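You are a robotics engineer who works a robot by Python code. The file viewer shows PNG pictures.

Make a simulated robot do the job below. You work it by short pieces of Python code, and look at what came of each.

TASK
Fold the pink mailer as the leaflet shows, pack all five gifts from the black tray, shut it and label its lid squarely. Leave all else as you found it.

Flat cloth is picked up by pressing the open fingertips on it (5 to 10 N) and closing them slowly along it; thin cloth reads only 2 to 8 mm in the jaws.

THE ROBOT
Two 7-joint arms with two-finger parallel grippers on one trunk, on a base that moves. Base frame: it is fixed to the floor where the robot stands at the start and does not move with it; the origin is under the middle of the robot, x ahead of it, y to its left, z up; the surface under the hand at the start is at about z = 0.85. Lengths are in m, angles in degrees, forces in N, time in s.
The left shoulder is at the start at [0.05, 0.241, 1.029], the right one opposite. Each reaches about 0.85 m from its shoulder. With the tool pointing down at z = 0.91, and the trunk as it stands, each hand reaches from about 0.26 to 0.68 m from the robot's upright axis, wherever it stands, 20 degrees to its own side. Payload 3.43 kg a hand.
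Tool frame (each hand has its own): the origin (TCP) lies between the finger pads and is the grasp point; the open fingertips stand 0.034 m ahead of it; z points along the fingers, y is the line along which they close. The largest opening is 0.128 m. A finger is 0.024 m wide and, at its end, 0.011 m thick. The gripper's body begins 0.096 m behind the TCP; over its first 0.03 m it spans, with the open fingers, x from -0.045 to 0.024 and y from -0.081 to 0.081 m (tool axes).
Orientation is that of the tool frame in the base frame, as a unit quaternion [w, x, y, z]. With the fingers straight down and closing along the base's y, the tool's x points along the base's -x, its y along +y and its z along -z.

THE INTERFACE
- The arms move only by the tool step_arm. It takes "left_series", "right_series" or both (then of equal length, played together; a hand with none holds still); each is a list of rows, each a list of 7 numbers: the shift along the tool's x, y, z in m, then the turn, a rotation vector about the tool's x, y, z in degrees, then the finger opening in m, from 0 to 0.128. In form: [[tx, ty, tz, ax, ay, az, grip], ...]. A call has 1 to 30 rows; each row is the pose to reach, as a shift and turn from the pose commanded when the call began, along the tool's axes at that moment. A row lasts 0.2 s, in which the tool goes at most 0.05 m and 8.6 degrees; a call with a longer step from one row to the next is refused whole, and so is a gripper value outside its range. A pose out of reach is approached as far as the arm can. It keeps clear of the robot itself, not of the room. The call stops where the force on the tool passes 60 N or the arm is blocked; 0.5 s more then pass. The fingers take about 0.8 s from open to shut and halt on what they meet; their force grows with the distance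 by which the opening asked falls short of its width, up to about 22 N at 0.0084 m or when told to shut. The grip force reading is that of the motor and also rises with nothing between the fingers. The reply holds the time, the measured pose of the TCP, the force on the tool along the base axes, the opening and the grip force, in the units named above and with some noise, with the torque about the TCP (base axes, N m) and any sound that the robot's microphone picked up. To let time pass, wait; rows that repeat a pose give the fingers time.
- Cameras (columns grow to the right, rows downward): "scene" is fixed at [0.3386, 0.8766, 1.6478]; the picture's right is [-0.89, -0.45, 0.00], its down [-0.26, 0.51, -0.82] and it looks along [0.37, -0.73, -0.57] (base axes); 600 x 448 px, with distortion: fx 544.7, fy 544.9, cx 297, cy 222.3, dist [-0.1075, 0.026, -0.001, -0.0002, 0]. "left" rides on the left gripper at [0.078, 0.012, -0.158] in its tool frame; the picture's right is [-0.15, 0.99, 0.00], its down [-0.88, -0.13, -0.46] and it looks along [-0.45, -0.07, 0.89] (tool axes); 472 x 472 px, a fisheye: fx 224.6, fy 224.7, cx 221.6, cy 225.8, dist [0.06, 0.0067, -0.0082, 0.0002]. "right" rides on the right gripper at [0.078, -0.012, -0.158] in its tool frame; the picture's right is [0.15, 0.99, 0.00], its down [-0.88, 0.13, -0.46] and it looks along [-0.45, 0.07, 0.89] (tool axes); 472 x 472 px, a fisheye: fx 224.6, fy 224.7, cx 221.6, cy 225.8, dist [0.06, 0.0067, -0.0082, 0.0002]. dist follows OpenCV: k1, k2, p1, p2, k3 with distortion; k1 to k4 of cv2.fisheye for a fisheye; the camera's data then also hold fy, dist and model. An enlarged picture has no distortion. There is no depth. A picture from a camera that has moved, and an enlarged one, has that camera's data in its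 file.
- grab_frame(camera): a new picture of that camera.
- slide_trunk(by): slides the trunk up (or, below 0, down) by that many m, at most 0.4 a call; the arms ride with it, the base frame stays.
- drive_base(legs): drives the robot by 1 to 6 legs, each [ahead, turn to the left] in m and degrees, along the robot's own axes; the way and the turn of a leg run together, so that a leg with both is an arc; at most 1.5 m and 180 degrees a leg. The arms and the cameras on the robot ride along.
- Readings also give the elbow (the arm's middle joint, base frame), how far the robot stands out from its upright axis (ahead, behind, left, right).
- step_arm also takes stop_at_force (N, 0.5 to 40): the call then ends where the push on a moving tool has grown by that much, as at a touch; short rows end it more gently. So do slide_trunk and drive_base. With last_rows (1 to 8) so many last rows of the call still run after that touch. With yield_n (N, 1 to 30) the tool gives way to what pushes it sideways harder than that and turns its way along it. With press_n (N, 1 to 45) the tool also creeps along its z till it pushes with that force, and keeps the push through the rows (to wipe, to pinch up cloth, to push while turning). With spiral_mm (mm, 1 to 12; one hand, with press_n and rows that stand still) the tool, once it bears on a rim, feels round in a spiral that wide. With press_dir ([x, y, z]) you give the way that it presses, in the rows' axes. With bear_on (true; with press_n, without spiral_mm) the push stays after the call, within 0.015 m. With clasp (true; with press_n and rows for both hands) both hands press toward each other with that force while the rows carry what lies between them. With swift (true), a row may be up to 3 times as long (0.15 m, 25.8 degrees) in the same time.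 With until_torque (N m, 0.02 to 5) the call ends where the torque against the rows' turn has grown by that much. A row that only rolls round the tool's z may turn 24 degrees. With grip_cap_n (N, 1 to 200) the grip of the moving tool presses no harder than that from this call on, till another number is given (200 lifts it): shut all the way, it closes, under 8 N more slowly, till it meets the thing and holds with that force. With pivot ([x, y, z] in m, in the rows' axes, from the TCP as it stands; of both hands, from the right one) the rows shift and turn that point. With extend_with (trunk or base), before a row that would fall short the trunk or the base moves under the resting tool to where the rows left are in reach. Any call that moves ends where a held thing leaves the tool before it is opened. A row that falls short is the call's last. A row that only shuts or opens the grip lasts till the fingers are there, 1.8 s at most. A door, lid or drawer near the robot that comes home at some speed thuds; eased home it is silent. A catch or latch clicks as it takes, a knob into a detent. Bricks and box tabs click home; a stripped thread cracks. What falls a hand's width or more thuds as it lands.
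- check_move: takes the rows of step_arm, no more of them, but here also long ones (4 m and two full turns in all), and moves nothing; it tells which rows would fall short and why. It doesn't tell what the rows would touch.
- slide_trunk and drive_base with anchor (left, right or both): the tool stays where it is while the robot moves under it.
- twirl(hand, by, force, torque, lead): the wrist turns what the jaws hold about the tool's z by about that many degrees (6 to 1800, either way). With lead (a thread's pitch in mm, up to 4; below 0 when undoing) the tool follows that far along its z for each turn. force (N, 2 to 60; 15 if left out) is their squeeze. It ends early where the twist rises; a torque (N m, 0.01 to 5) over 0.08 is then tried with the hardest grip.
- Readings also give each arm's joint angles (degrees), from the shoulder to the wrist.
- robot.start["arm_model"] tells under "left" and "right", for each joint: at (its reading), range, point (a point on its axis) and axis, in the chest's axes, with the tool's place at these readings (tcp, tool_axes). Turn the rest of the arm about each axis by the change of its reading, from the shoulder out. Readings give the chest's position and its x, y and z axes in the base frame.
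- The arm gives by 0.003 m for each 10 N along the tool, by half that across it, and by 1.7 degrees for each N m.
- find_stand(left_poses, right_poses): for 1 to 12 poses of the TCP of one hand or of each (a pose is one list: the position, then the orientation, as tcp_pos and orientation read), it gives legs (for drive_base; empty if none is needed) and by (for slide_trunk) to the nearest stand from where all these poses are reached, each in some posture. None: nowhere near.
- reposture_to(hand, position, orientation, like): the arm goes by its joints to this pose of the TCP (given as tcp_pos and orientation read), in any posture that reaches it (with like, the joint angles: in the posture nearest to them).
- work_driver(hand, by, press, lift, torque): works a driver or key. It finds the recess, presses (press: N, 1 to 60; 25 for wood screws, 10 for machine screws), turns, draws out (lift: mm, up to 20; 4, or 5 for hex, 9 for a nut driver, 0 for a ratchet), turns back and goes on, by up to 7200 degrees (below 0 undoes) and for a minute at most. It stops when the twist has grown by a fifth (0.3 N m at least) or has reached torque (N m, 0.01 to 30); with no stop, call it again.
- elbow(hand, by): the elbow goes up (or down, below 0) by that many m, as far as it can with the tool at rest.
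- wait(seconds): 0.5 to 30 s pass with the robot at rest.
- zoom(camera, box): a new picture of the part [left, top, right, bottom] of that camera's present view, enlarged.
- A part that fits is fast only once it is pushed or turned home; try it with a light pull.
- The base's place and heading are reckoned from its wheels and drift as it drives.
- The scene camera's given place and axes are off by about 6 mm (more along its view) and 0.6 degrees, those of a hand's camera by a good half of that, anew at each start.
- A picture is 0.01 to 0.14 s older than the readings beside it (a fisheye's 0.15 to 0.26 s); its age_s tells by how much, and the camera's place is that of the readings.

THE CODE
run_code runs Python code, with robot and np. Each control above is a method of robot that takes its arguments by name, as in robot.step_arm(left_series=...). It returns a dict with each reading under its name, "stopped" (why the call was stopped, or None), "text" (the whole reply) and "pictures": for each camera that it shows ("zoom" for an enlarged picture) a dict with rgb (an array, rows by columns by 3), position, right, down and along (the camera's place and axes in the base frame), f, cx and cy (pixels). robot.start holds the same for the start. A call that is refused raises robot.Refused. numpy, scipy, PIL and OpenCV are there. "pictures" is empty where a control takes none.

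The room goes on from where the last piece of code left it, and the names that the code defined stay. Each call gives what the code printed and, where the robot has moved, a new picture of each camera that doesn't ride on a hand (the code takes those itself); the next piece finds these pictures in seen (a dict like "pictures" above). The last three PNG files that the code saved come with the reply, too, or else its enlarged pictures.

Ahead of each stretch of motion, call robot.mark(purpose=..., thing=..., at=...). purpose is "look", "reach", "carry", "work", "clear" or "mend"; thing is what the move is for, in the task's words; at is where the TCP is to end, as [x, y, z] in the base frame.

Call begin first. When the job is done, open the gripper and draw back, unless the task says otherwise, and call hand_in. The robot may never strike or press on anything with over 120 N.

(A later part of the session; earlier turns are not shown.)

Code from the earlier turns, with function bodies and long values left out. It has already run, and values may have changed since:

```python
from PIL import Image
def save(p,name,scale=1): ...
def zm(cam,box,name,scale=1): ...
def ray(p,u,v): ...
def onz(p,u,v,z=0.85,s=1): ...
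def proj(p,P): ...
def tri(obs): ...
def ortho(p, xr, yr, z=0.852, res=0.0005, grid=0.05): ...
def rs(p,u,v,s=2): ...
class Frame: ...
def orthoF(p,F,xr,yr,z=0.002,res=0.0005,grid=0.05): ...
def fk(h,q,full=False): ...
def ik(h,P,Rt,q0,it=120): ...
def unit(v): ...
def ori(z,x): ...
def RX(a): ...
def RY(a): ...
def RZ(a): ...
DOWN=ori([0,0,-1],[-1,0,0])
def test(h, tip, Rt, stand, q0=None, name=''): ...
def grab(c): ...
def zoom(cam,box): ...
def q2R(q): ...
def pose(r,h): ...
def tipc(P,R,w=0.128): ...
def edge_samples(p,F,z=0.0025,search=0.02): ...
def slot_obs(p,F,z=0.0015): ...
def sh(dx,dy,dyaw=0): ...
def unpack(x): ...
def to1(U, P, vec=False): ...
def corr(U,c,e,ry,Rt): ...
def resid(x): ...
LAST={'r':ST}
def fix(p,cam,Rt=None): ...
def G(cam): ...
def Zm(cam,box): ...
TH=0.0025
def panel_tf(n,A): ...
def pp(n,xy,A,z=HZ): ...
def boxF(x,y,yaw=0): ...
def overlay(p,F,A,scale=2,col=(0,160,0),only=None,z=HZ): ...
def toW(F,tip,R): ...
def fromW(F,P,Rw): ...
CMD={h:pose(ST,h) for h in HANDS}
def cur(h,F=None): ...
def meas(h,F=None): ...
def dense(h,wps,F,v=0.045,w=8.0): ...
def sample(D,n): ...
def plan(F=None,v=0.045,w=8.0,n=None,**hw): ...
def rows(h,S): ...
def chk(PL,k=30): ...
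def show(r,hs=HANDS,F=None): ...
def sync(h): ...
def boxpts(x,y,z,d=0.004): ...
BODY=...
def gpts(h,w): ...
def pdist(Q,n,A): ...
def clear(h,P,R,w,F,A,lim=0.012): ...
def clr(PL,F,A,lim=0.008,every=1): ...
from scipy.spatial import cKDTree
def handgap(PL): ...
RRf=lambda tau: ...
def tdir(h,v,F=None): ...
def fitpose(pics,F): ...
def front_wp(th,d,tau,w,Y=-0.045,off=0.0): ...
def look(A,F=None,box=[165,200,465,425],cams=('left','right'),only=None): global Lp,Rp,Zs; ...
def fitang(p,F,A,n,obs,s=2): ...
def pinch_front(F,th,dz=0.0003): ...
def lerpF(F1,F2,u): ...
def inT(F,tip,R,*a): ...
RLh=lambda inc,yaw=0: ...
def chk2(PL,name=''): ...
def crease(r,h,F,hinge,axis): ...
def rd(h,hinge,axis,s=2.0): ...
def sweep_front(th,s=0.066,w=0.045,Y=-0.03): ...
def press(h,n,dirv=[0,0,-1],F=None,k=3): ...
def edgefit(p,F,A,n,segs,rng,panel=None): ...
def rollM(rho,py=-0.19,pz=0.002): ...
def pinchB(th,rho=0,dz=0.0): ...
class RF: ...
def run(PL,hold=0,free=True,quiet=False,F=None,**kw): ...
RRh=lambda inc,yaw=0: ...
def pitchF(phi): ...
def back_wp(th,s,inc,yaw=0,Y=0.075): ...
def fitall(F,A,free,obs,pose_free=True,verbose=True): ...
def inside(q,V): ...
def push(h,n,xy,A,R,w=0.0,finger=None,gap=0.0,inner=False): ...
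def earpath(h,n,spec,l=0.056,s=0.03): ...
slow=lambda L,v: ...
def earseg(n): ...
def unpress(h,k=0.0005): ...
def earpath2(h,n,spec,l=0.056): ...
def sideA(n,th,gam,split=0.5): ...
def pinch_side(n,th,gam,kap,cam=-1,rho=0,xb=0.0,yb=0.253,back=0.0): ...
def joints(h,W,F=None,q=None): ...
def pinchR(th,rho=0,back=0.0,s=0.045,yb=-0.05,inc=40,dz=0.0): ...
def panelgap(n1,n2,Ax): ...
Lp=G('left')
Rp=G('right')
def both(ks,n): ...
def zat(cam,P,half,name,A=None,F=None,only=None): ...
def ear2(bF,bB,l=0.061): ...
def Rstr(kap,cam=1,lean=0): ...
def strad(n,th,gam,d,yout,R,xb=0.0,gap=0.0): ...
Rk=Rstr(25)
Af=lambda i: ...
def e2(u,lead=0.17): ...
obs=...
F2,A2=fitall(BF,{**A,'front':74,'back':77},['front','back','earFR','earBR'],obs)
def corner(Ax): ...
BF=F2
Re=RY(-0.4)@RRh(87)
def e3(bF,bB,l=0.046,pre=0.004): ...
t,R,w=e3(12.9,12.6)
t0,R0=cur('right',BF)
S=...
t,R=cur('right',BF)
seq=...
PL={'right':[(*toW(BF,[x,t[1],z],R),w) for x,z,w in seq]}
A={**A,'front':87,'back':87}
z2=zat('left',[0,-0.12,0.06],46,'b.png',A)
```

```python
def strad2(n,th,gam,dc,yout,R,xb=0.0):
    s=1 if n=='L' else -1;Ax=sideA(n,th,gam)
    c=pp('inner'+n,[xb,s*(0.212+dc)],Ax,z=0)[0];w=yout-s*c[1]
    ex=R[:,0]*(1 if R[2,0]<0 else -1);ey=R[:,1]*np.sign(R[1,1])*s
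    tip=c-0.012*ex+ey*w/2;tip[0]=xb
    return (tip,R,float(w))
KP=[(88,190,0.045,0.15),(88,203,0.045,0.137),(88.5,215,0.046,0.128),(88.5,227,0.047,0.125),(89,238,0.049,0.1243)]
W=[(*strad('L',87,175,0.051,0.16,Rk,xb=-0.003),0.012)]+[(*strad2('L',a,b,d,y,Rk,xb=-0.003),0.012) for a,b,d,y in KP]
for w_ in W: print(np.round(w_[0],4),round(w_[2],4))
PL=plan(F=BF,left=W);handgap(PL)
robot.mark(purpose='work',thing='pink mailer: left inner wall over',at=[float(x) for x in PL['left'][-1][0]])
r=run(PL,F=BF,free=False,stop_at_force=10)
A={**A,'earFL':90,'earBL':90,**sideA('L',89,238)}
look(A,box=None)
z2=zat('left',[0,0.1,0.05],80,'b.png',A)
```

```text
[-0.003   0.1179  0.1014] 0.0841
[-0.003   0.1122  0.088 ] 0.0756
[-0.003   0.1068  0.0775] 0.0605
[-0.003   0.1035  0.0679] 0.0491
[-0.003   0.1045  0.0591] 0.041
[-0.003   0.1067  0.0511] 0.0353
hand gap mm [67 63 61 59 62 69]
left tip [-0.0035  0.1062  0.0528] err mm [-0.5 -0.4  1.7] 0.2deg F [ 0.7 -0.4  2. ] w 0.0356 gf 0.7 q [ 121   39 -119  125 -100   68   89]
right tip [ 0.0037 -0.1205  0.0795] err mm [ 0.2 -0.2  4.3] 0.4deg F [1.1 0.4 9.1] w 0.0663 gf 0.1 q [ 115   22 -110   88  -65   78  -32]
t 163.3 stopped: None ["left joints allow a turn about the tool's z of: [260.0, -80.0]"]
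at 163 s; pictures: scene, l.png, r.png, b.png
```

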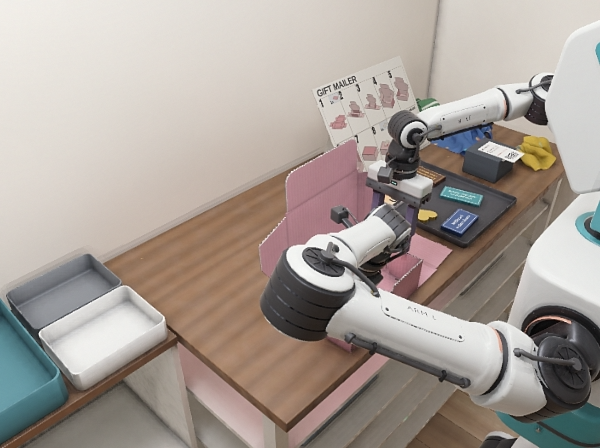

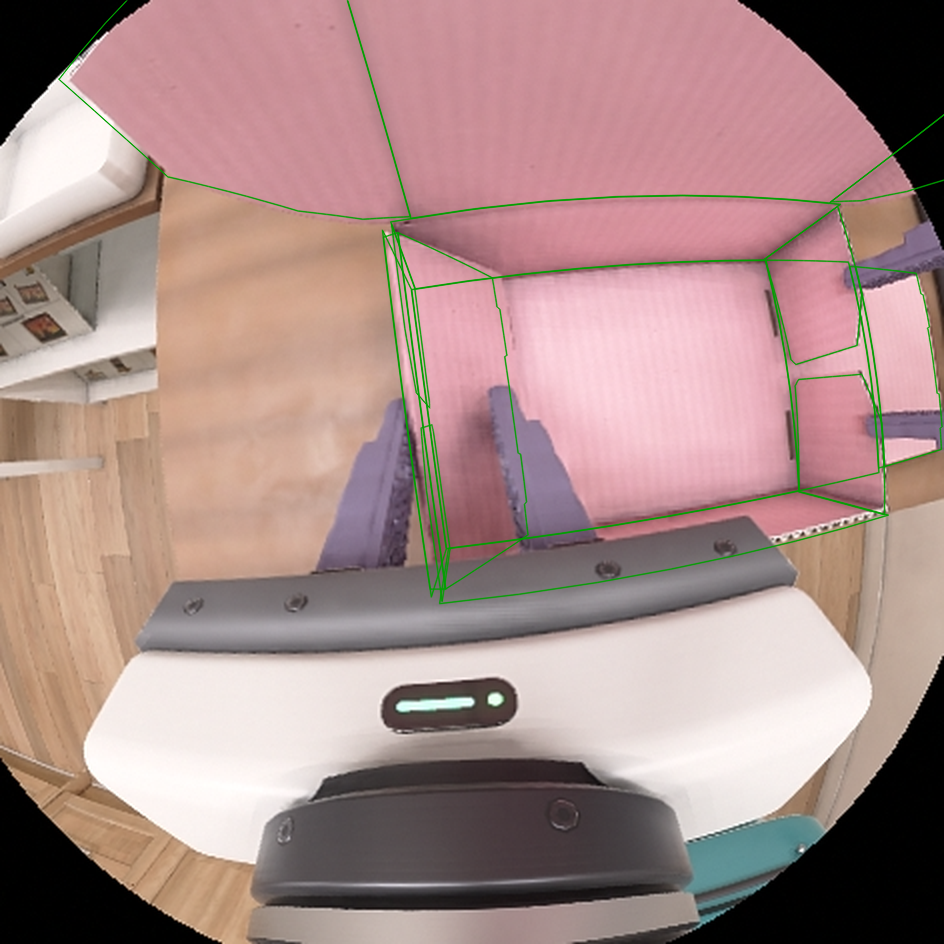

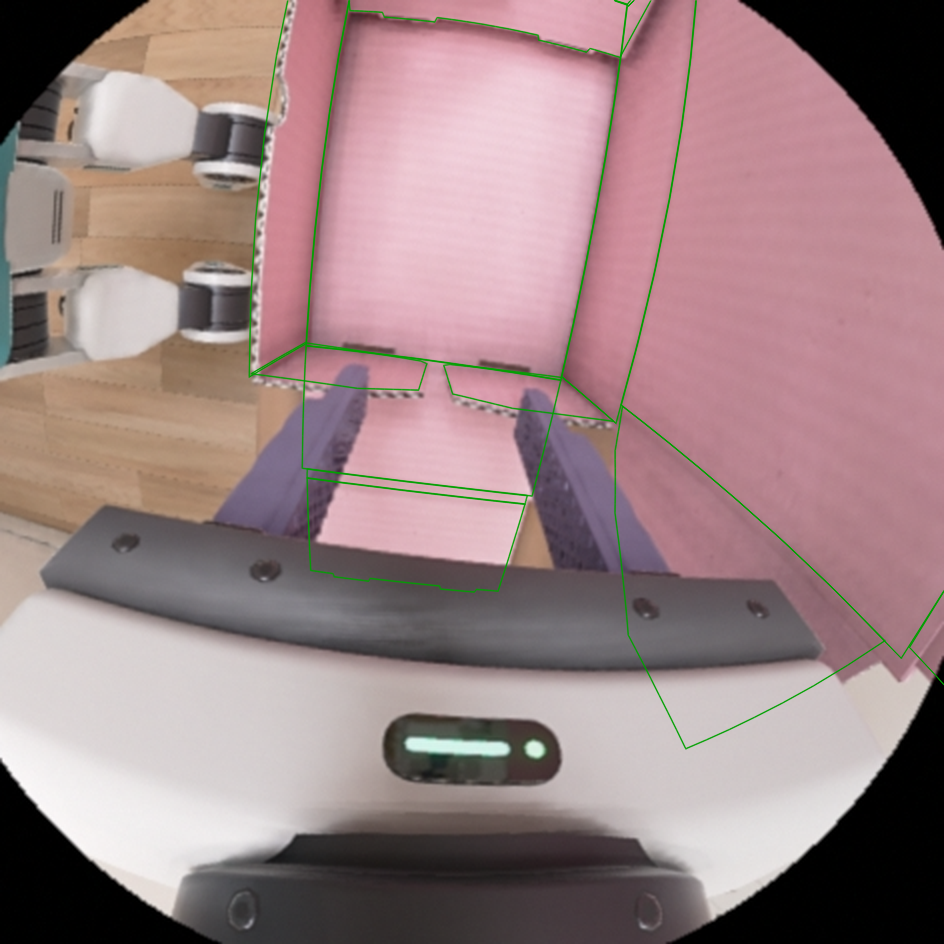

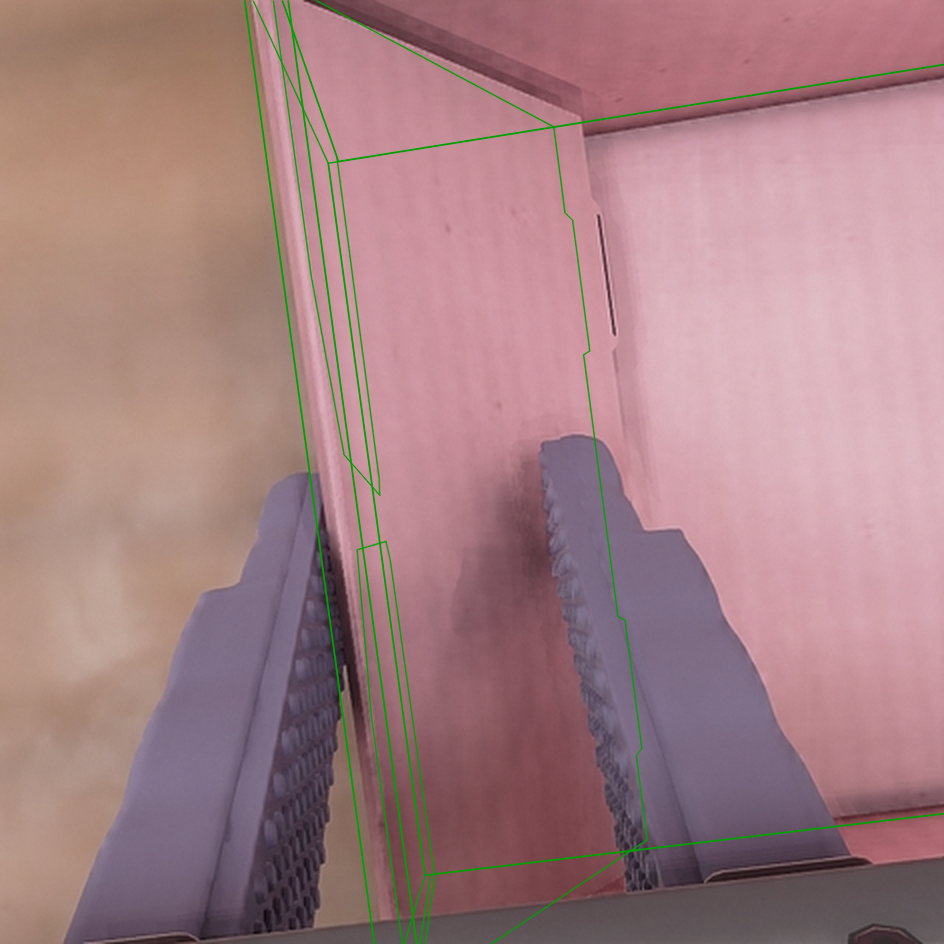

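```python
Rk2=Rstr(25,1,1.2)
W=[(*strad2('L',89,247,0.052,0.1238,Rk,xb=-0.003),0.007),(*strad2('L',89.5,256,0.056,0.1232,Rk,xb=-0.003),0.007),(*strad2('L',90,264,0.059,0.1232,Rk2,xb=-0.003),0.007),([-0.003,0.119,0.028],Rk2,0.0085,0.007)]
for w_ in W: print(np.round(w_[0],4),round(w_[2],4))
PL=plan(F=BF,left=W)
robot.mark(purpose='work',thing='pink mailer: left tabs into their slots',at=[float(x) for x in PL['left'][-1][0]])
r=run(PL,F=BF,free=False,hold=1,stop_at_force=15)
A={**A,**sideA('L',90,271.4)}
look(A,box=None)
z2=zat('left',[0,0.11,0.03],70,'b.png')
```

```text
[-0.003   0.1091  0.0441] 0.0294
[-0.003   0.1118  0.0369] 0.0229
[-0.003   0.1149  0.032 ] 0.0163
[-0.003  0.119  0.028] 0.0085
left tip [-0.0027  0.1178  0.0328] err mm [ 0.3 -1.2  4.8] 0.9deg F [ 0.1 -0.5  8.2] w 0.0103 gf 6.4 q [ 119   41 -121  126 -105   67   90]
right tip [ 0.0035 -0.1207  0.0785] err mm [-0.  -0.5  3.3] 0.2deg F [-0.5 -1.4  7.1] w 0.0664 gf 0.0 q [ 115   21 -110   88  -65   78  -32]
t 165.3 stopped: None ["left joints allow a turn about the tool's z of: [260.0, -80.0]"]
at 166 s; pictures: scene, l.png, r.png, b.png
```

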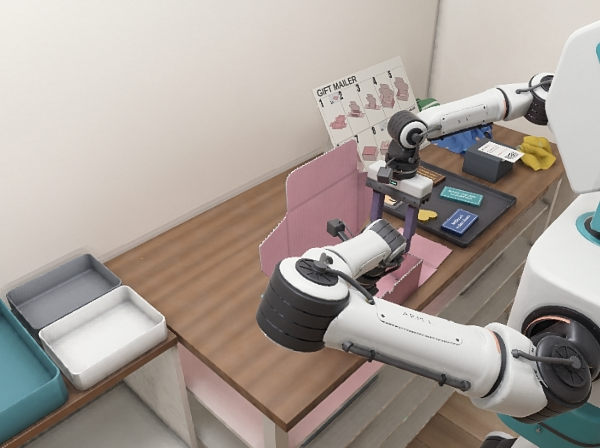

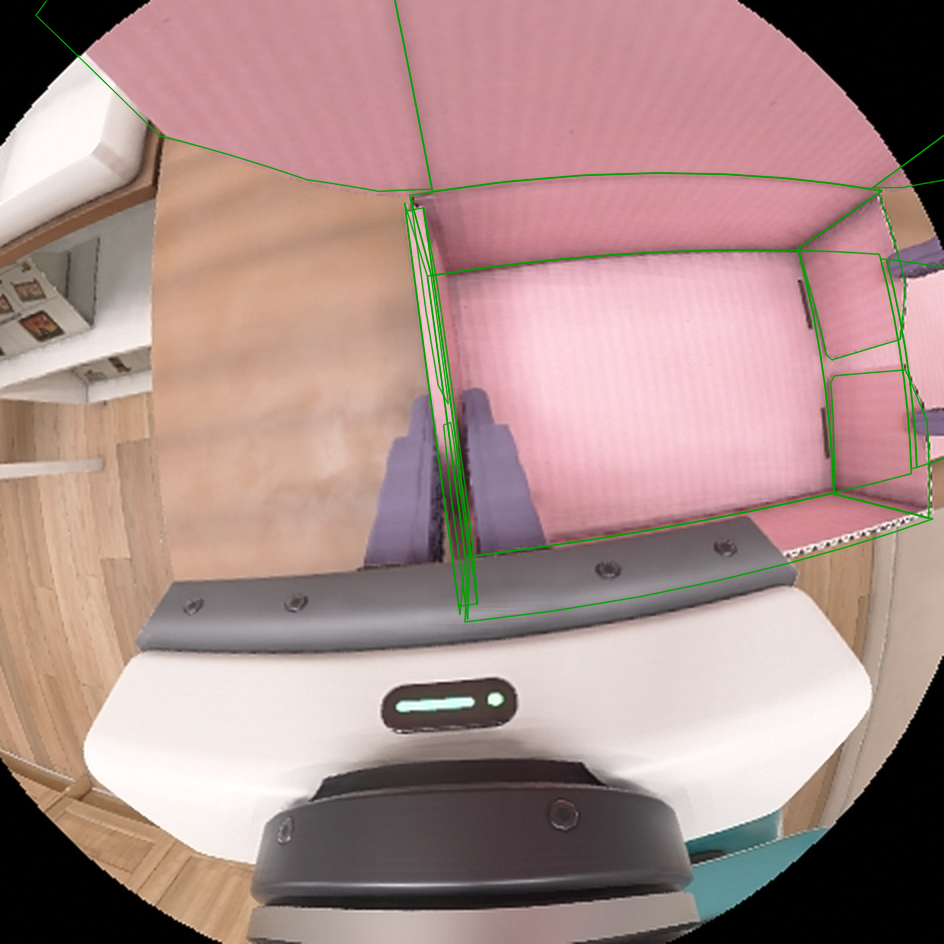

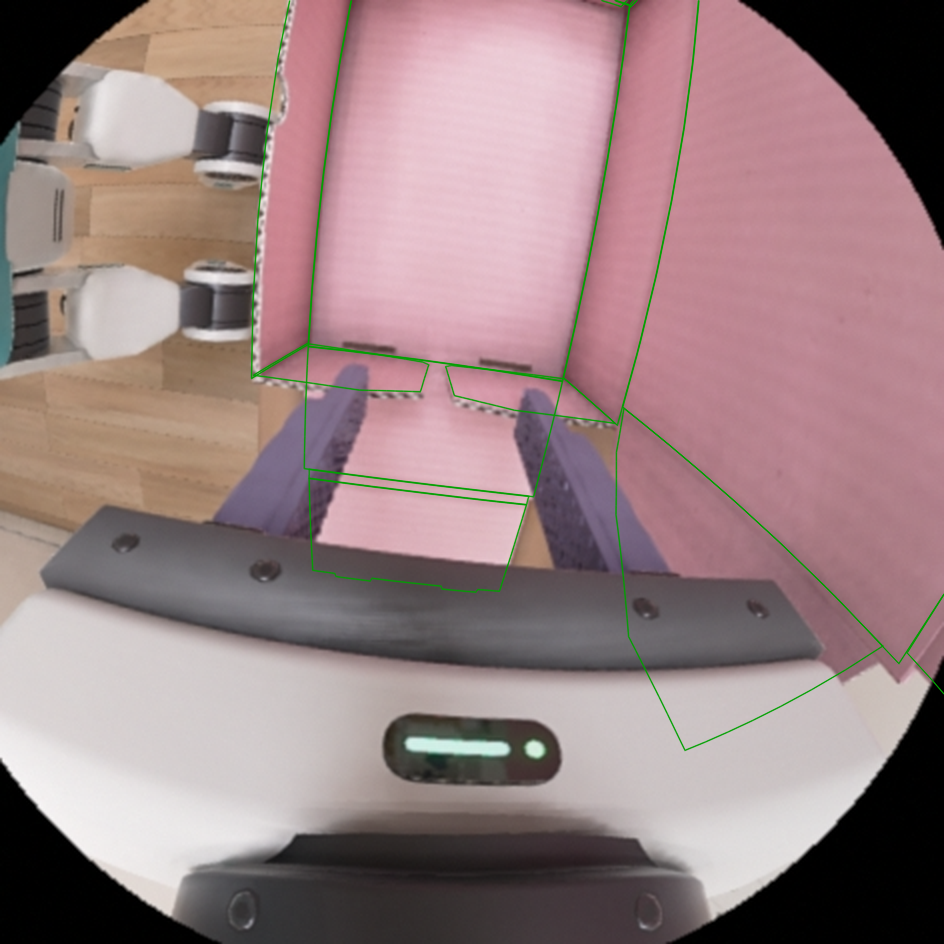

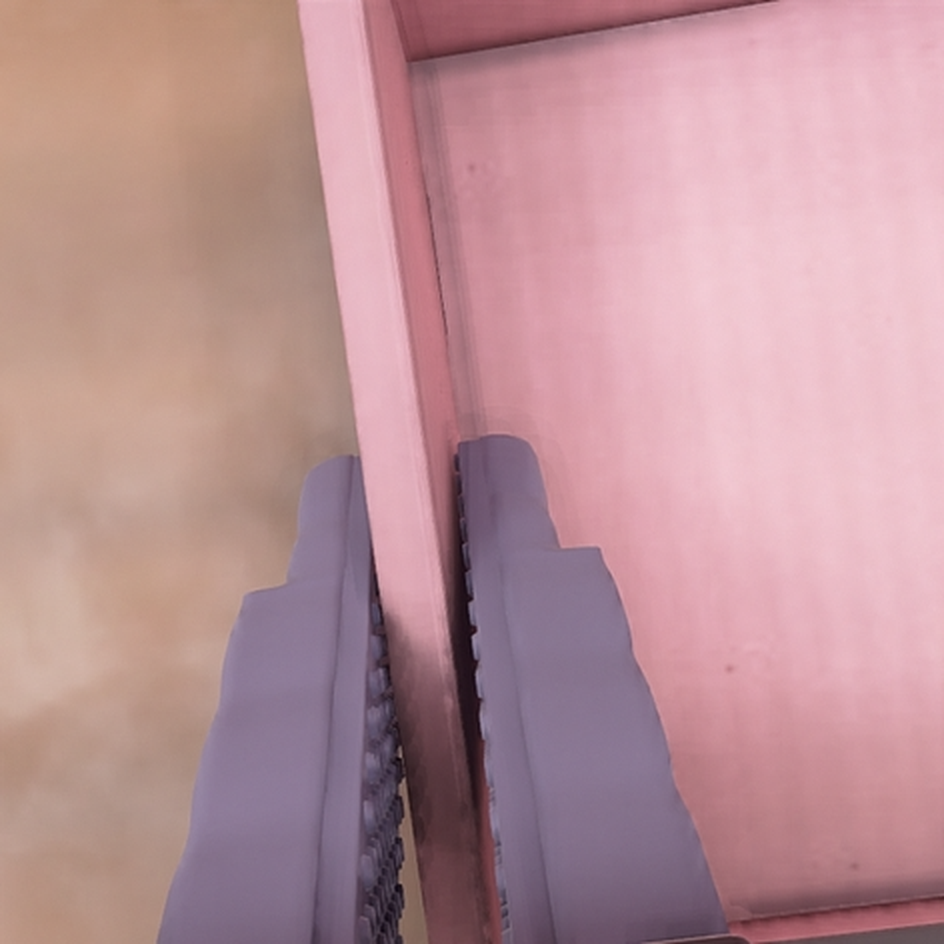

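```python
t,R=cur('left',BF)
robot.mark(purpose='work',thing='pink mailer: left tabs into their slots',at=[float(x) for x in CMD['left'][0]])
S=[(*toW(BF,t+[0,0.0005,0.0015],R),0.0)]*3+[(*toW(BF,t+[0,0.0005,-0.001],R),0.0),(*toW(BF,t+[0,0.0005,-0.003],R),0.0)]
r=run({'left':S},F=BF,free=False,hold=1)
print(r['text'][-600:])
z2=zat('left',[0,0.11,0.03],70,'b.png')
```

```text
left tip [-0.003   0.1192  0.0314] err mm [ 0.  -0.3  6.4] 0.8deg F [-1.9  1.5 11.5] w 0.0082 gf 22.2 q [ 119   41 -121  126 -105   67   90]
right tip [ 0.0034 -0.1207  0.0785] err mm [-0.1 -0.5  3.3] 0.3deg F [0.9 0.1 7.6] w 0.0663 gf 0.0 q [ 115   21 -110   88  -65   78  -32]
t 167.0 stopped: None ["left joints allow a turn about the tool's z of: [260.0, -80.0]"]
 -0.0612, 0.9646]
right_orientation: [-0.011, 0.786, 0.618, 0.023]
right_force: [0.9, -0.1, 7.6]
right_torque: [0.01, 0.0, -0.01]
right_width: 0.0663
right_finger_force: 0.0
right_joint angles: [115.0, 21.3, -110.5, 87.9, -65.0, 78.1, -32.3]
right_elbow: [0.3759, -0.2701, 1.242]
left joints allow a turn about the tool's z of: [260.0, -80.0]
trunk travel left (down, up): [-0.293, 0.108]
robot x, y, heading: [0.1638, 0.1412, -16.2]
stands out: [0.549, 0.28, 0.5, 0.405]
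chest position: [0.16, 0.1443, 1.1209]
chest axes: [[0.9607, -0.2778, 0.0016], [0.2778, 0.9607, 0.0001], [-0.0015, 0.0004, 1.0]]
at 167 s; pictures: scene, b.png
```

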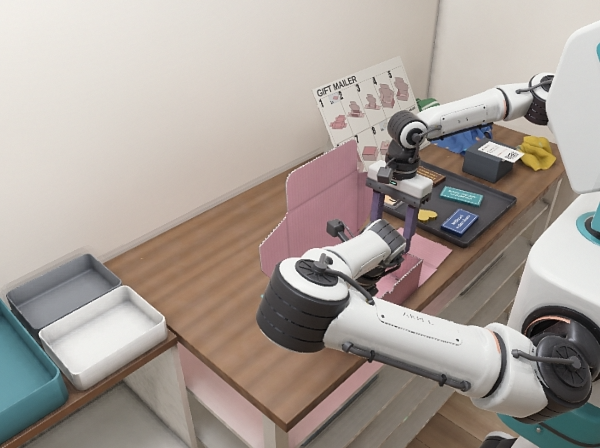

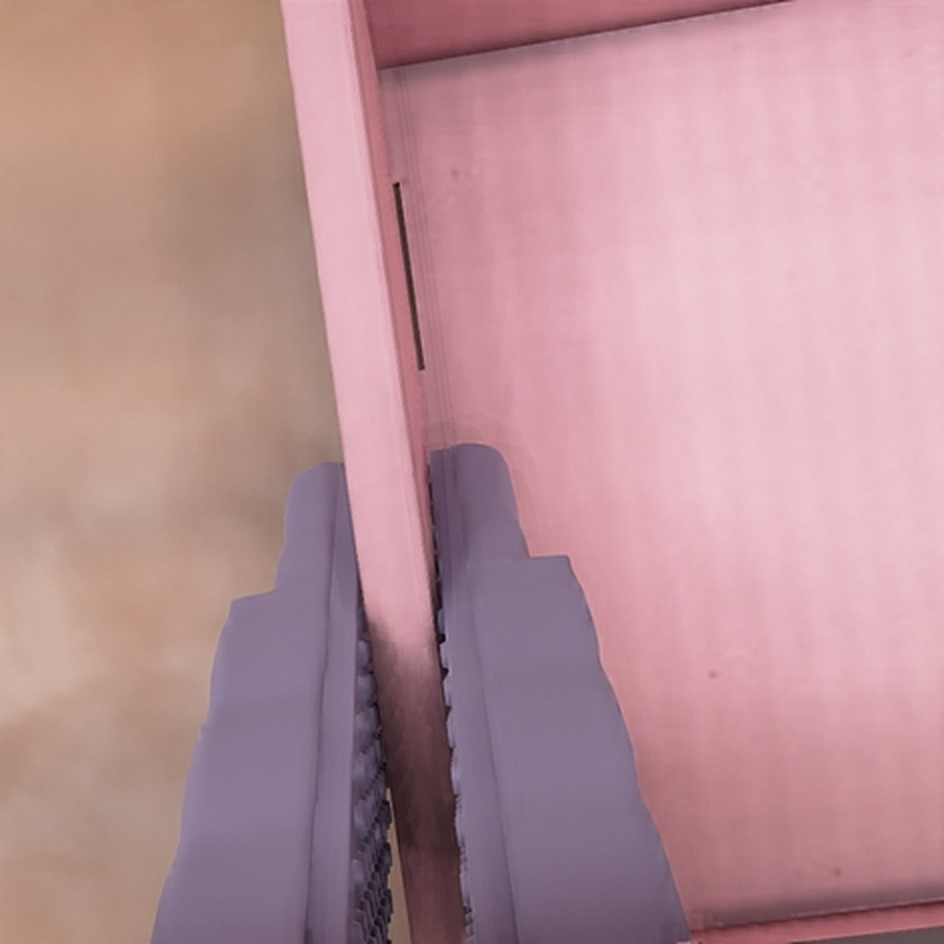

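```python
t,R=cur('left',BF)
robot.mark(purpose='work',thing='pink mailer: left tabs into their slots',at=[float(x) for x in toW(BF,t+[0,0,-0.009],R)[0]])
S=[(*toW(BF,t+[0,0,-k*0.0018],R),0.0) for k in range(1,6)]
r=run({'left':S},F=BF,free=False,hold=1,grip_cap_n=8)
print([l for l in r['text'].split('\n') if not l.startswith(('left_','right_'))],[k for k in r if not k.startswith(('left','right'))])
z2=zat('left',[0,0.11,0.03],70,'b.png')
```

```text
left tip [-0.003   0.118   0.0222] err mm [ 0.  -1.5  6.2] 0.9deg F [-0.6  3.2 10.3] w 0.0095 gf 8.2 q [ 118   40 -121  126 -107   67   91]
right tip [ 0.0033 -0.1205  0.0785] err mm [-0.2 -0.3  3.3] 0.2deg F [ 0.1 -0.8  6.7] w 0.0663 gf 0.1 q [ 115   21 -110   88  -65   78  -32]
t 168.3 stopped: None ["left joints allow a turn about the tool's z of: [270.0, -80.0]"]
['clock: 168.3', "left joints allow a turn about the tool's z of: [270.0, -80.0]", 'trunk travel left (down, up): [-0.293, 0.108]', 'robot x, y, heading: [0.1638, 0.1412, -16.2]', 'stands out: [0.549, 0.28, 0.499, 0.405]', 'chest position: [0.1602, 0.1444, 1.1207]', 'chest axes: [[0.9606, -0.2778, 0.0013], [0.2778, 0.9606, -0.0002], [-0.0012, 0.0006, 1.0]]'] ['stopped', 'text', 'clock', 'trunk travel left (down, up)', 'robot x, y, heading', 'stands out', 'chest position', 'chest axes', 'pictures']
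at 168 s; pictures: scene, b.png
```

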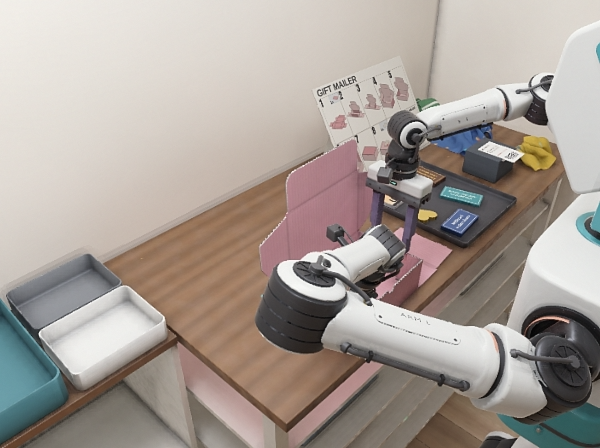

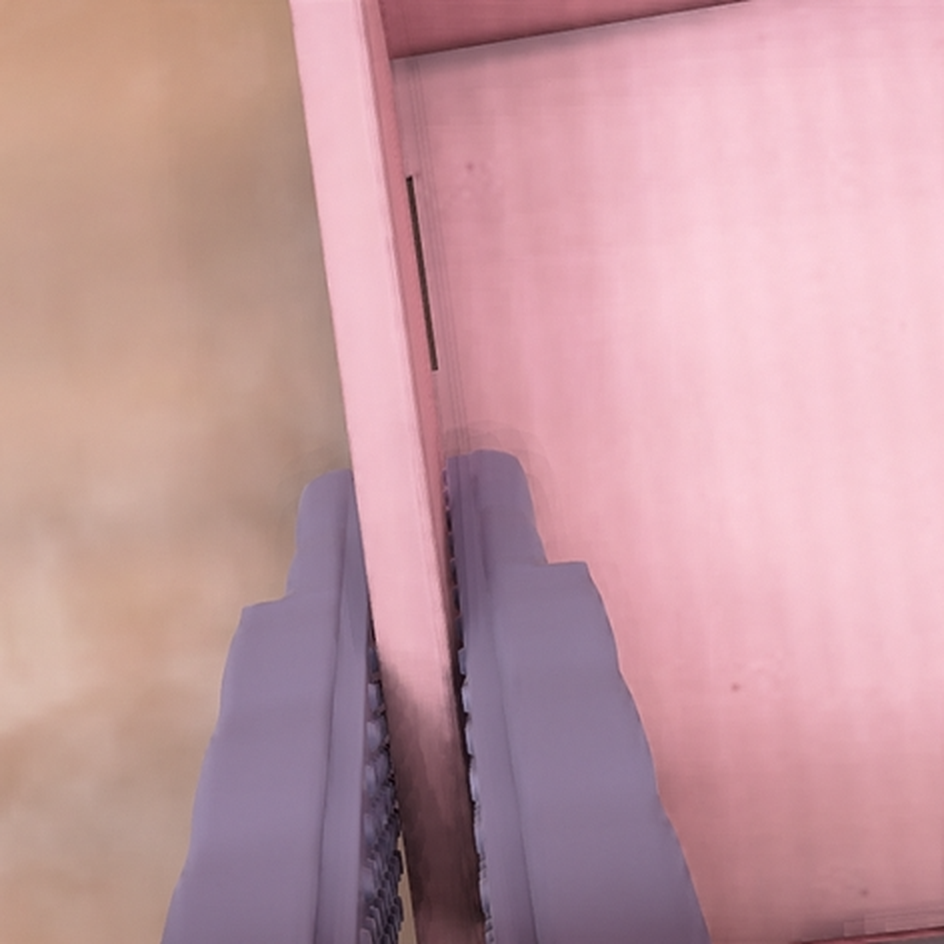

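```python
z1=zat('left',[0.045,0.116,0.003],30,'a.png')
z2=zat('left',[0.072,0.117,0.08],26,'b.png')
Image.fromarray(overlay(z2,BF,A)).save('c.png')
```

```text
at 168 s; pictures: a.png, b.png, c.png
```

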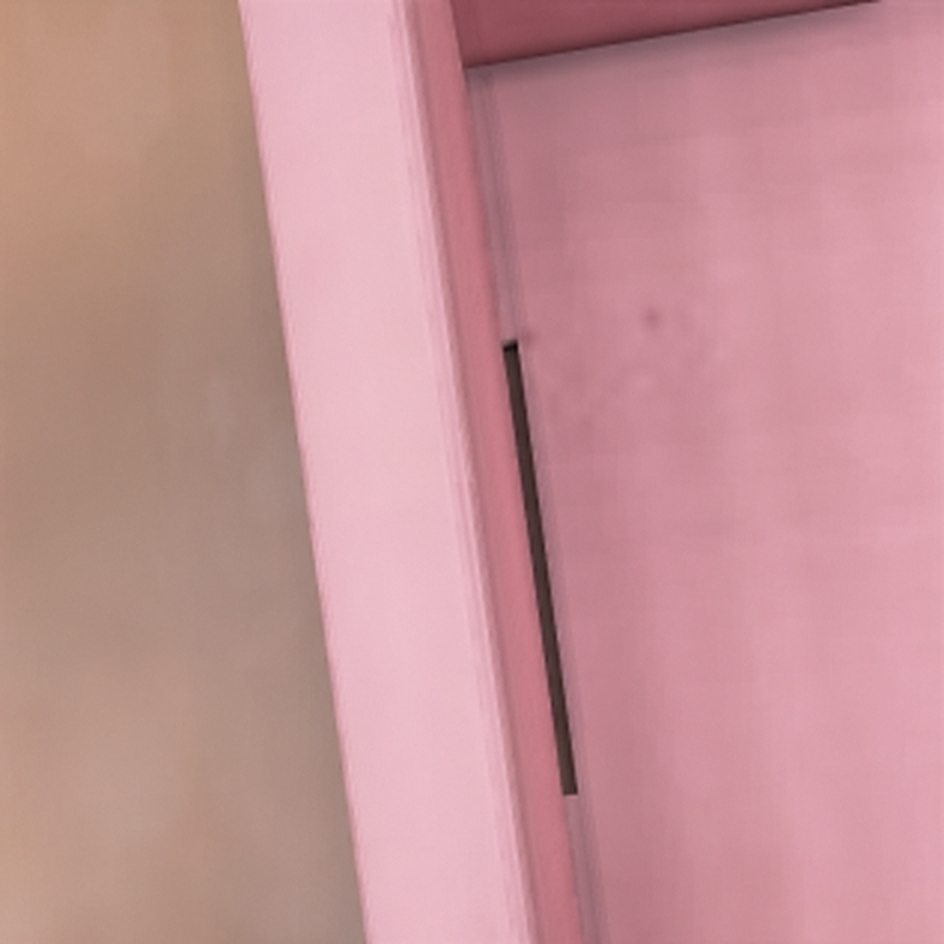

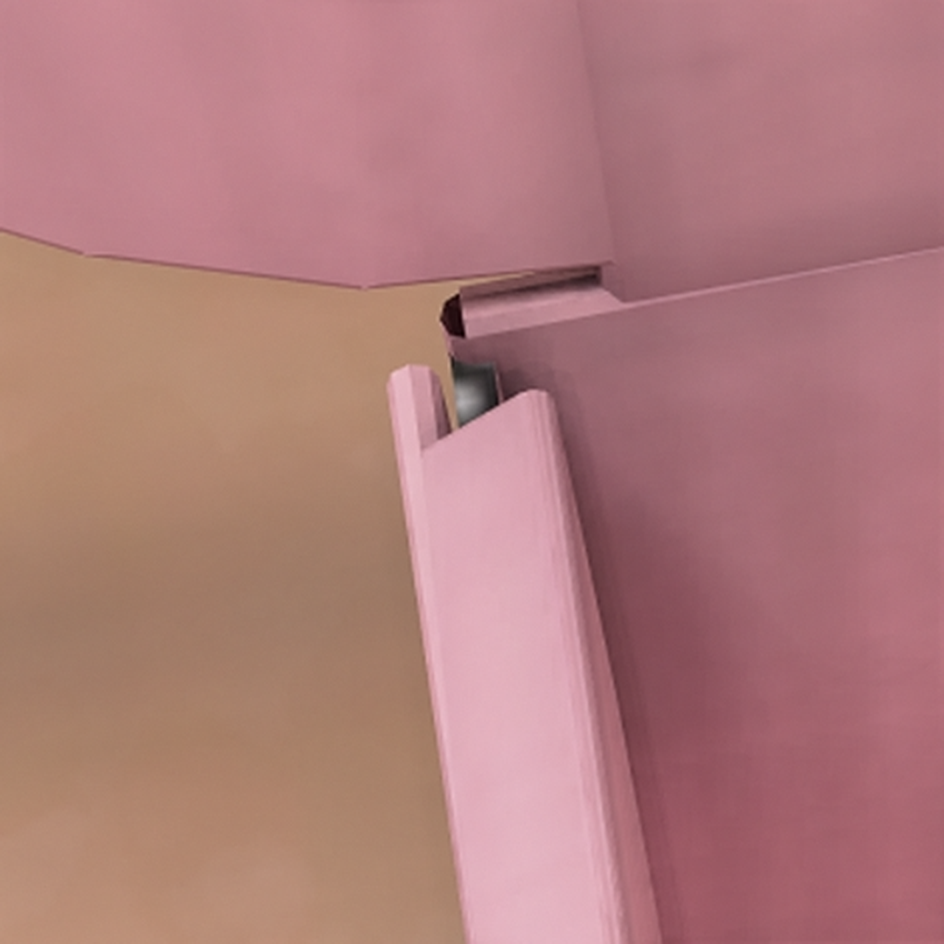

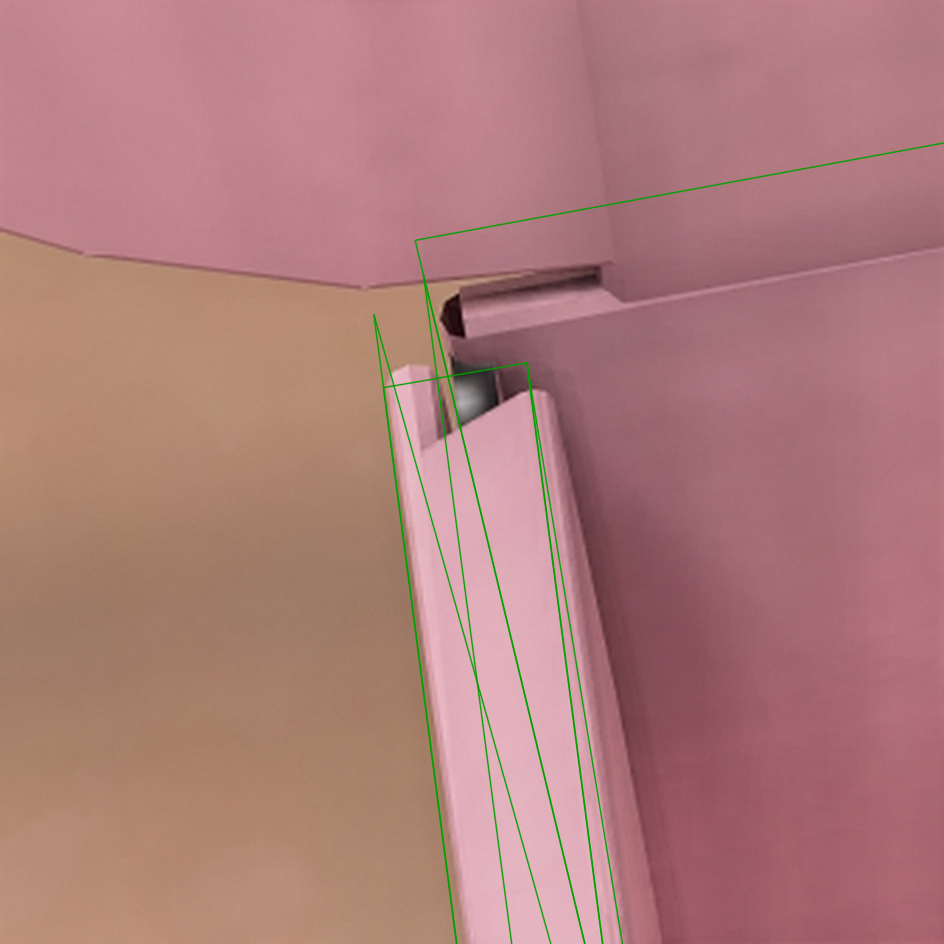

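```python
print(BODY.min(0),BODY.max(0))
for z in (-0.1,-0.13,-0.16,-0.19,-0.22,-0.25):
    m=np.abs(BODY[:,2]-z)<0.008
    if m.any(): print(z,BODY[m].min(0)[:2],BODY[m].max(0)[:2])
print(robot.start['arm_model']['right'])
```

```text
[-0.047 -0.075 -0.28 ] [ 0.04   0.075 -0.096]
-0.1 [-0.047 -0.075] [0.024 0.075]
-0.13 [-0.047 -0.075] [0.024 0.075]
-0.16 [-0.047 -0.04 ] [0.04 0.04]
-0.19 [-0.04 -0.04] [0.04 0.04]
-0.22 [-0.04 -0.04] [0.04 0.04]
-0.25 [-0.04 -0.04] [0.04 0.04]
{'at': [113.75, 23.24, -80.34, 68.26, -75.36, 115.16, -129.8], 'range': [[-66.0, 170.0], [-23.0, 147.0], [-147.0, 147.0], [2.0, 144.0], [-164.0, 164.0], [-115.0, 115.0], [-172.0, 172.0]], 'point': [[0.05, -0.1768, 0.0], [0.05, -0.2412, 0.0], [0.1282, -0.2778, 0.0344], [0.3165, -0.3454, 0.1209], [0.3856, -0.2926, 0.1663], [0.5038, -0.1508, 0.2531], [0.5038, -0.1508, 0.1981]], 'axis': [[0.0, -1.0, 0.0], [0.4027, 0.0, -0.9153], [0.8411, -0.3946, 0.37], [-0.4576, -0.1542, 0.8757], [0.5795, 0.6953, 0.4253], [-0.7682, 0.6402, 0.0], [0.0, 0.0, -1.0]], 'slides': [False, False, False, False, False, False, False], 'tcp': [0.5038, -0.1508, 0.0171], 'tool_axes': [[-1.0, 0.0002, 0.0], [0.0002, 1.0, 0.0], [0.0, 0.0, -1.0]]}
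at 168 s; pictures: none, as the robot has not moved
```

```python
def armpts(h,P,R,q0=None):
    r=LAST['r'];c=np.array(r['chest position']);Rc=np.array(r['chest axes']).T;q0=np.array(r[h+'_joint angles']) if q0 is None else q0
    q,e,a,pts=ik(h,Rc.T@(P-c),Rc.T@R,q0);pw=np.array(pts)@Rc.T+c
    return q,e,a,np.vstack([np.linspace(pw[2],pw[3],6),np.linspace(pw[3],pw[5],10)])
def handpts(h,P,R,w): return np.vstack(list(gpts(h,w).values()))@R.T+P
def gaps(L,Rr):
    """L,Rr: (P,R,w) world -> hand-hand, arm-hand, arm-arm gaps"""
    HL=handpts('left',*L);HR=handpts('right',*Rr);ql,el,al,AL=armpts('left',*L[:2]);qr,er,ar,AR=armpts('right',*Rr[:2])
    tl=cKDTree(HL);tr=cKDTree(HR)
    return dict(hh=round(1000*tl.query(HR)[0].min()),ah=round(1000*(min(tl.query(AR)[0].min(),tr.query(AL)[0].min())-0.05)),aa=round(1000*(cKDTree(AL).query(AR)[0].min()-0.1)),ql=np.round(ql).astype(int),qr=np.round(qr).astype(int),e=(round(el,3),round(er,3)))
def Rtop(lam,kap,yaw,n='L'):
    """finger down, leaning lam from the box's inside and kap from the robot; yaw 0: camera toward robot"""
    s=1 if n=='L' else -1
    return RX(s*lam)@RY(-kap)@RZ(yaw)@DOWN
At={**A,'front':88,'back':88,'sideL':90,'spineL':50,'innerL':130}
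for kl in (35,43):
    L=(*toW(BF,[-0.003,0.1185,0.026],Rstr(kl,1,1.2)),0.009);print('kap',kl,clear('left',*L,BF,At,0.006))
    for x in (0.02,0.035):
      for lam in (8,18):
        for yaw in (-60,-30,0,30):
            R=Rtop(lam,0,yaw);Rr=(*toW(BF,[x,0.116,0.087],R),0.0)
            c=[o for o in clear('right',*Rr,BF,At,0.01) if not o.startswith('f')]
            print(x,lam,yaw,np.round(R[:,0],2),gaps(L,Rr),c)
```

```text
), np.float64(0.0))} ['body-lid 2', 'body-tuck 0', 'body-flapL -1']
0.02 8 -30 [-0.87  0.5   0.07] {'hh': 2, 'ah': 21, 'aa': 94, 'ql': array([  96,   46, -101,  133, -127,   84,   93]), 'qr': array([102, -19, -93,  42, -73,  87, -92]), 'e': (np.float64(0.0), np.float64(0.0))} ['body-lid 8', 'body-tuck 8', 'body-flapL 9']
0.02 8 0 [-1.  0.  0.] {'hh': 4, 'ah': 22, 'aa': 94, 'ql': array([  96,   46, -101,  133, -127,   84,   93]), 'qr': array([ 102,  -19,  -92,   42,  -74,   88, -121]), 'e': (np.float64(0.0), np.float64(0.0))} []
0.02 8 30 [-0.87 -0.5  -0.07] {'hh': 2, 'ah': 39, 'aa': 94, 'ql': array([  96,   46, -101,  133, -127,   84,   93]), 'qr': array([ 101,  -19,  -90,   42,  -76,   88, -151]), 'e': (np.float64(0.0), np.float64(0.0))} ['body-lid 6', 'body-tuck 7']
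0.02 18 -60 [-0.5   0.82  0.27] {'hh': 4, 'ah': 53, 'aa': 116, 'ql': array([  96,   46, -101,  133, -127,   84,   93]), 'qr': array([100,  -8, -91,  57, -72,  78, -59]), 'e': (np.float64(0.0), np.float64(0.0))} ['body-lid -1', 'body-tuck -1', 'body-flapL 1']
0.02 18 -30 [-0.87  0.48  0.15] {'hh': 3, 'ah': 25, 'aa': 116, 'ql': array([  96,   46, -101,  133, -127,   84,   93]), 'qr': array([100,  -8, -91,  57, -72,  78, -88]), 'e': (np.float64(0.0), np.float64(0.0))} ['body-lid 8', 'body-tuck 8', 'body-flapL 7']
0.02 18 0 [-1.  0.  0.] {'hh': 14, 'ah': 34, 'aa': 116, 'ql': array([  96,   46, -101,  133, -127,   84,   93]), 'qr': array([  99,   -8,  -89,   57,  -74,   79, -118]), 'e': (np.float64(0.0), np.float64(0.0))} []
0.02 18 30 [-0.87 -0.48 -0.15] {'hh': 2, 'ah': 53, 'aa': 115, 'ql': array([  96,   46, -101,  133, -127,   84,   93]), 'qr': array([  97,   -8,  -86,   57,  -77,   80, -148]), 'e': (np.float64(0.0), np.float64(0.0))} ['body-lid 6', 'body-tuck 7']
0.035 8 -60 [-0.5   0.86  0.12] {'hh': 2, 'ah': 43, 'aa': 95, 'ql': array([  96,   46, -101,  133, -127,   84,   93]), 'qr': array([101, -22, -92,  34, -74,  89, -67]), 'e': (np.float64(0.0), np.float64(0.0))} ['body-lid 0', 'body-tuck -1', 'body-flapL -0']
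0.035 8 -30 [-0.87  0.5   0.07] {'hh': 3, 'ah': 35, 'aa': 95, 'ql': array([  96,   46, -101,  133, -127,   84,   93]), 'qr': array([101, -22, -92,  34, -74,  89, -96]), 'e': (np.float64(0.0), np.float64(0.0))} ['body-lid -1', 'body-tuck -1', 'body-flapL -0']
0.035 8 0 [-1.  0.  0.] {'hh': 4, 'ah': 36, 'aa': 95, 'ql': array([  96,   46, -101,  133, -127,   84,   93]), 'qr': array([ 101,  -22,  -91,   34,  -75,   89, -126]), 'e': (np.float64(0.0), np.float64(0.0))} ['body-lid 4', 'body-tuck 4', 'body-flapL 4']
0.035 8 30 [-0.87 -0.5  -0.07] {'hh': 8, 'ah': 42, 'aa': 95, 'ql': array([  96,   46, -101,  133, -127,   84,   93]), 'qr': array([ 100,  -22,  -89,   33,  -78,   90, -156]), 'e': (np.float64(0.0), np.float64(0.0))} ['body-lid -1', 'body-tuck -1', 'body-flapL 4']
0.035 18 -60 [-0.5   0.82  0.27] {'hh': 7, 'ah': 63, 'aa': 125, 'ql': array([  96,   46, -101,  133, -127,   84,   93]), 'qr': array([100, -10, -91,  51, -72,  79, -62]), 'e': (np.float64(0.0), np.float64(0.0))} ['body-lid -0', 'body-tuck -1', 'body-flapL -0']
0.035 18 -30 [-0.87  0.48  0.15] {'hh': 2, 'ah': 39, 'aa': 125, 'ql': array([  96,   46, -101,  133, -127,   84,   93]), 'qr': array([ 99, -10, -90,  51, -72,  79, -92]), 'e': (np.float64(0.0), np.float64(0.0))} ['body-lid -1', 'body-tuck -1', 'body-flapL -0']
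0.035 18 0 [-1.  0.  0.] {'hh': 15, 'ah': 46, 'aa': 124, 'ql': array([  96,   46, -101,  133, -127,   84,   93]), 'qr': array([  99,  -10,  -89,   51,  -74,   80, -122]), 'e': (np.float64(0.0), np.float64(0.0))} ['body-lid 3', 'body-tuck 4', 'body-flapL 4']
0.035 18 30 [-0.87 -0.48 -0.15] {'hh': 3, 'ah': 63, 'aa': 124, 'ql': array([  96,   46, -101,  133, -127,   84,   93]), 'qr': array([  97,  -10,  -86,   51,  -77,   81, -152]), 'e': (np.float64(0.0), np.float64(0.0))} ['body-lid -1', 'body-tuck -1']
kap 43 ['f+-earFL 4', 'f+-earBL 4', 'f+-sideL 6', 'f+-spineL 2', 'f+-innerL 1', 'f--earFL 2', 'f--earBL 3', 'f--sideL -1', 'f--spineL -0', 'f--innerL 4']
0.02 8 -60 [-0.5   0.86  0.12] {'hh': 2, 'ah': 64, 'aa': 126, 'ql': array([  93,   46, -104,  138, -140,   87,   99]), 'qr': array([102, -19, -93,  42, -72,  87, -62]), 'e': (np.float64(0.0), np.float64(0.0))} ['body-lid 2', 'body-tuck 0', 'body-flapL -1']
0.02 8 -30 [-0.87  0.5   0.07] {'hh': 2, 'ah': 57, 'aa': 126, 'ql': array([  93,   46, -104,  138, -140,   87,   99]), 'qr': array([102, -19, -93,  42, -73,  87, -92]), 'e': (np.float64(0.0), np.float64(0.0))} ['body-lid 8', 'body-tuck 8', 'body-flapL 9']
0.02 8 0 [-1.  0.  0.] {'hh': 4, 'ah': 58, 'aa': 126, 'ql': array([  93,   46, -104,  138, -140,   87,   99]), 'qr': array([ 102,  -19,  -92,   42,  -74,   88, -121]), 'e': (np.float64(0.0), np.float64(0.0))} []
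0.02 8 30 [-0.87 -0.5  -0.07] {'hh': 22, 'ah': 63, 'aa': 125, 'ql': array([  93,   46, -104,  138, -140,   87,   99]), 'qr': array([ 101,  -19,  -90,   42,  -76,   88, -151]), 'e': (np.float64(0.0), np.float64(0.0))} ['body-lid 6', 'body-tuck 7']
0.02 18 -60 [-0.5   0.82  0.27] {'hh': 22, 'ah': 82, 'aa': 149, 'ql': array([  93,   46, -104,  138, -140,   87,   99]), 'qr': array([100,  -8, -91,  57, -72,  78, -59]), 'e': (np.float64(0.0), np.float64(0.0))} ['body-lid -1', 'body-tuck -1', 'body-flapL 1']
0.02 18 -30 [-0.87  0.48  0.15] {'hh': 2, 'ah': 60, 'aa': 149, 'ql': array([  93,   46, -104,  138, -140,   87,   99]), 'qr': array([100,  -8, -91,  57, -72,  78, -88]), 'e': (np.float64(0.0), np.float64(0.0))} ['body-lid 8', 'body-tuck 8', 'body-flapL 7']
0.02 18 0 [-1.  0.  0.] {'hh': 15, 'ah': 65, 'aa': 149, 'ql': array([  93,   46, -104,  138, -140,   87,   99]), 'qr': array([  99,   -8,  -89,   57,  -74,   79, -118]), 'e': (np.float64(0.0), np.float64(0.0))} []
0.02 18 30 [-0.87 -0.48 -0.15] {'hh': 10, 'ah': 81, 'aa': 148, 'ql': array([  93,   46, -104,  138, -140,   87,   99]), 'qr': array([  97,   -8,  -86,   57,  -77,   80, -148]), 'e': (np.float64(0.0), np.float64(0.0))} ['body-lid 6', 'body-tuck 7']
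0.035 8 -60 [-0.5   0.86  0.12] {'hh': 7, 'ah': 67, 'aa': 126, 'ql': array([  93,   46, -104,  138, -140,   87,   99]), 'qr': array([101, -22, -92,  34, -74,  89, -67]), 'e': (np.float64(0.0), np.float64(0.0))} ['body-lid 0', 'body-tuck -1', 'body-flapL -0']
0.035 8 -30 [-0.87  0.5   0.07] {'hh': 4, 'ah': 67, 'aa': 126, 'ql': array([  93,   46, -104,  138, -140,   87,   99]), 'qr': array([101, -22, -92,  34, -74,  89, -96]), 'e': (np.float64(0.0), np.float64(0.0))} ['body-lid -1', 'body-tuck -1', 'body-flapL -0']
0.035 8 0 [-1.  0.  0.] {'hh': 5, 'ah': 67, 'aa': 126, 'ql': array([  93,   46, -104,  138, -140,   87,   99]), 'qr': array([ 101,  -22,  -91,   34,  -75,   89, -126]), 'e': (np.float64(0.0), np.float64(0.0))} ['body-lid 4', 'body-tuck 4', 'body-flapL 4']
0.035 8 30 [-0.87 -0.5  -0.07] {'hh': 35, 'ah': 66, 'aa': 125, 'ql': array([  93,   46, -104,  138, -140,   87,   99]), 'qr': array([ 100,  -22,  -89,   33,  -78,   90, -156]), 'e': (np.float64(0.0), np.float64(0.0))} ['body-lid -1', 'body-tuck -1', 'body-flapL 4']
0.035 18 -60 [-0.5   0.82  0.27] {'hh': 30, 'ah': 90, 'aa': 156, 'ql': array([  93,   46, -104,  138, -140,   87,   99]), 'qr': array([100, -10, -91,  51, -72,  79, -62]), 'e': (np.float64(0.0), np.float64(0.0))} ['body-lid -0', 'body-tuck -1', 'body-flapL -0']
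0.035 18 -30 [-0.87  0.48  0.15] {'hh': 5, 'ah': 73, 'aa': 156, 'ql': array([  93,   46, -104,  138, -140,   87,   99]), 'qr': array([ 99, -10, -90,  51, -72,  79, -92]), 'e': (np.float64(0.0), np.float64(0.0))} ['body-lid -1', 'body-tuck -1', 'body-flapL -0']
0.035 18 0 [-1.  0.  0.] {'hh': 16, 'ah': 78, 'aa': 155, 'ql': array([  93,   46, -104,  138, -140,   87,   99]), 'qr': array([  99,  -10,  -89,   51,  -74,   80, -122]), 'e': (np.float64(0.0), np.float64(0.0))} ['body-lid 3', 'body-tuck 4', 'body-flapL 4']
0.035 18 30 [-0.87 -0.48 -0.15] {'hh': 25, 'ah': 89, 'aa': 155, 'ql': array([  93,   46, -104,  138, -140,   87,   99]), 'qr': array([  97,  -10,  -86,   51,  -77,   81, -152]), 'e': (np.float64(0.0), np.float64(0.0))} ['body-lid -1', 'body-tuck -1']
at 168 s; pictures: none, as the robot has not moved
```

```python
L=(*CMD['left'],0.009);Pm,Rm=pose(LAST['r'],'left');L=(Pm,Rm,0.009)
def edge_tip(R,c): 
    ex=R[:,0]*(1 if R[2,0]<0 else -1);return np.array(c)-0.012*ex
for inc in (38,45):
  for yaw in (0,-8,-15):
    for x in (0.0,0.012,0.024):
        R=RRh(inc,yaw);Rr=(*toW(BF,edge_tip(R,[x,0.117,0.087]),R),0.0)
        c=[o for o in clear('right',*Rr,BF,At,0.012) if not o.startswith('f')];g=gaps(L,Rr)
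        print(inc,yaw,x,g['hh'],g['ah'],g['qr'],c)
```

```text
38 0 0.0 5 65 [ 83  16 -81  85 -72  49 -33] ['body-lid 9']
38 0 0.012 6 70 [ 83  15 -81  82 -71  50 -35] ['body-lid -1', 'body-tuck 5']
38 0 0.024 9 76 [ 83  14 -81  78 -69  52 -38] ['body-lid 0', 'body-tuck 6']
38 -8 0.0 2 53 [ 84  18 -84  93 -83  44 -16] []
38 -8 0.012 2 58 [ 84  18 -83  89 -81  44 -19] ['body-lid 10']
38 -8 0.024 3 63 [ 84  16 -83  86 -79  45 -22] ['body-lid -1', 'body-tuck 8']
38 -15 0.0 1 44 [ 86  19 -86  98 -95  41   2] []
38 -15 0.012 1 48 [ 86  19 -86  95 -92  41  -2] []
38 -15 0.024 2 53 [ 86  18 -86  92 -90  41  -5] ['body-lid 9']
45 0 0.0 1 50 [ 87  13 -83  82 -74  55 -28] ['body-lid 9', 'body-tuck 11']
45 0 0.012 4 56 [ 87  11 -83  79 -72  56 -31] ['body-lid -1', 'body-tuck -1']
45 0 0.024 7 63 [ 87  10 -83  75 -71  57 -34] ['body-lid 1', 'body-tuck 2']
45 -8 0.0 2 39 [ 88  14 -85  89 -82  51 -13] []
45 -8 0.012 2 44 [ 88  13 -84  86 -81  51 -16] ['body-lid 8']
45 -8 0.024 1 51 [ 88  12 -84  82 -80  52 -19] ['body-lid -1', 'body-tuck 2']
45 -15 0.0 2 29 [ 90  15 -87  94 -91  48   2] []
45 -15 0.012 2 33 [ 90  14 -86  91 -89  49  -1] []
45 -15 0.024 2 39 [ 89  13 -86  88 -88  49  -4] ['body-lid 6']
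at 168 s; pictures: none, as the robot has not moved
```

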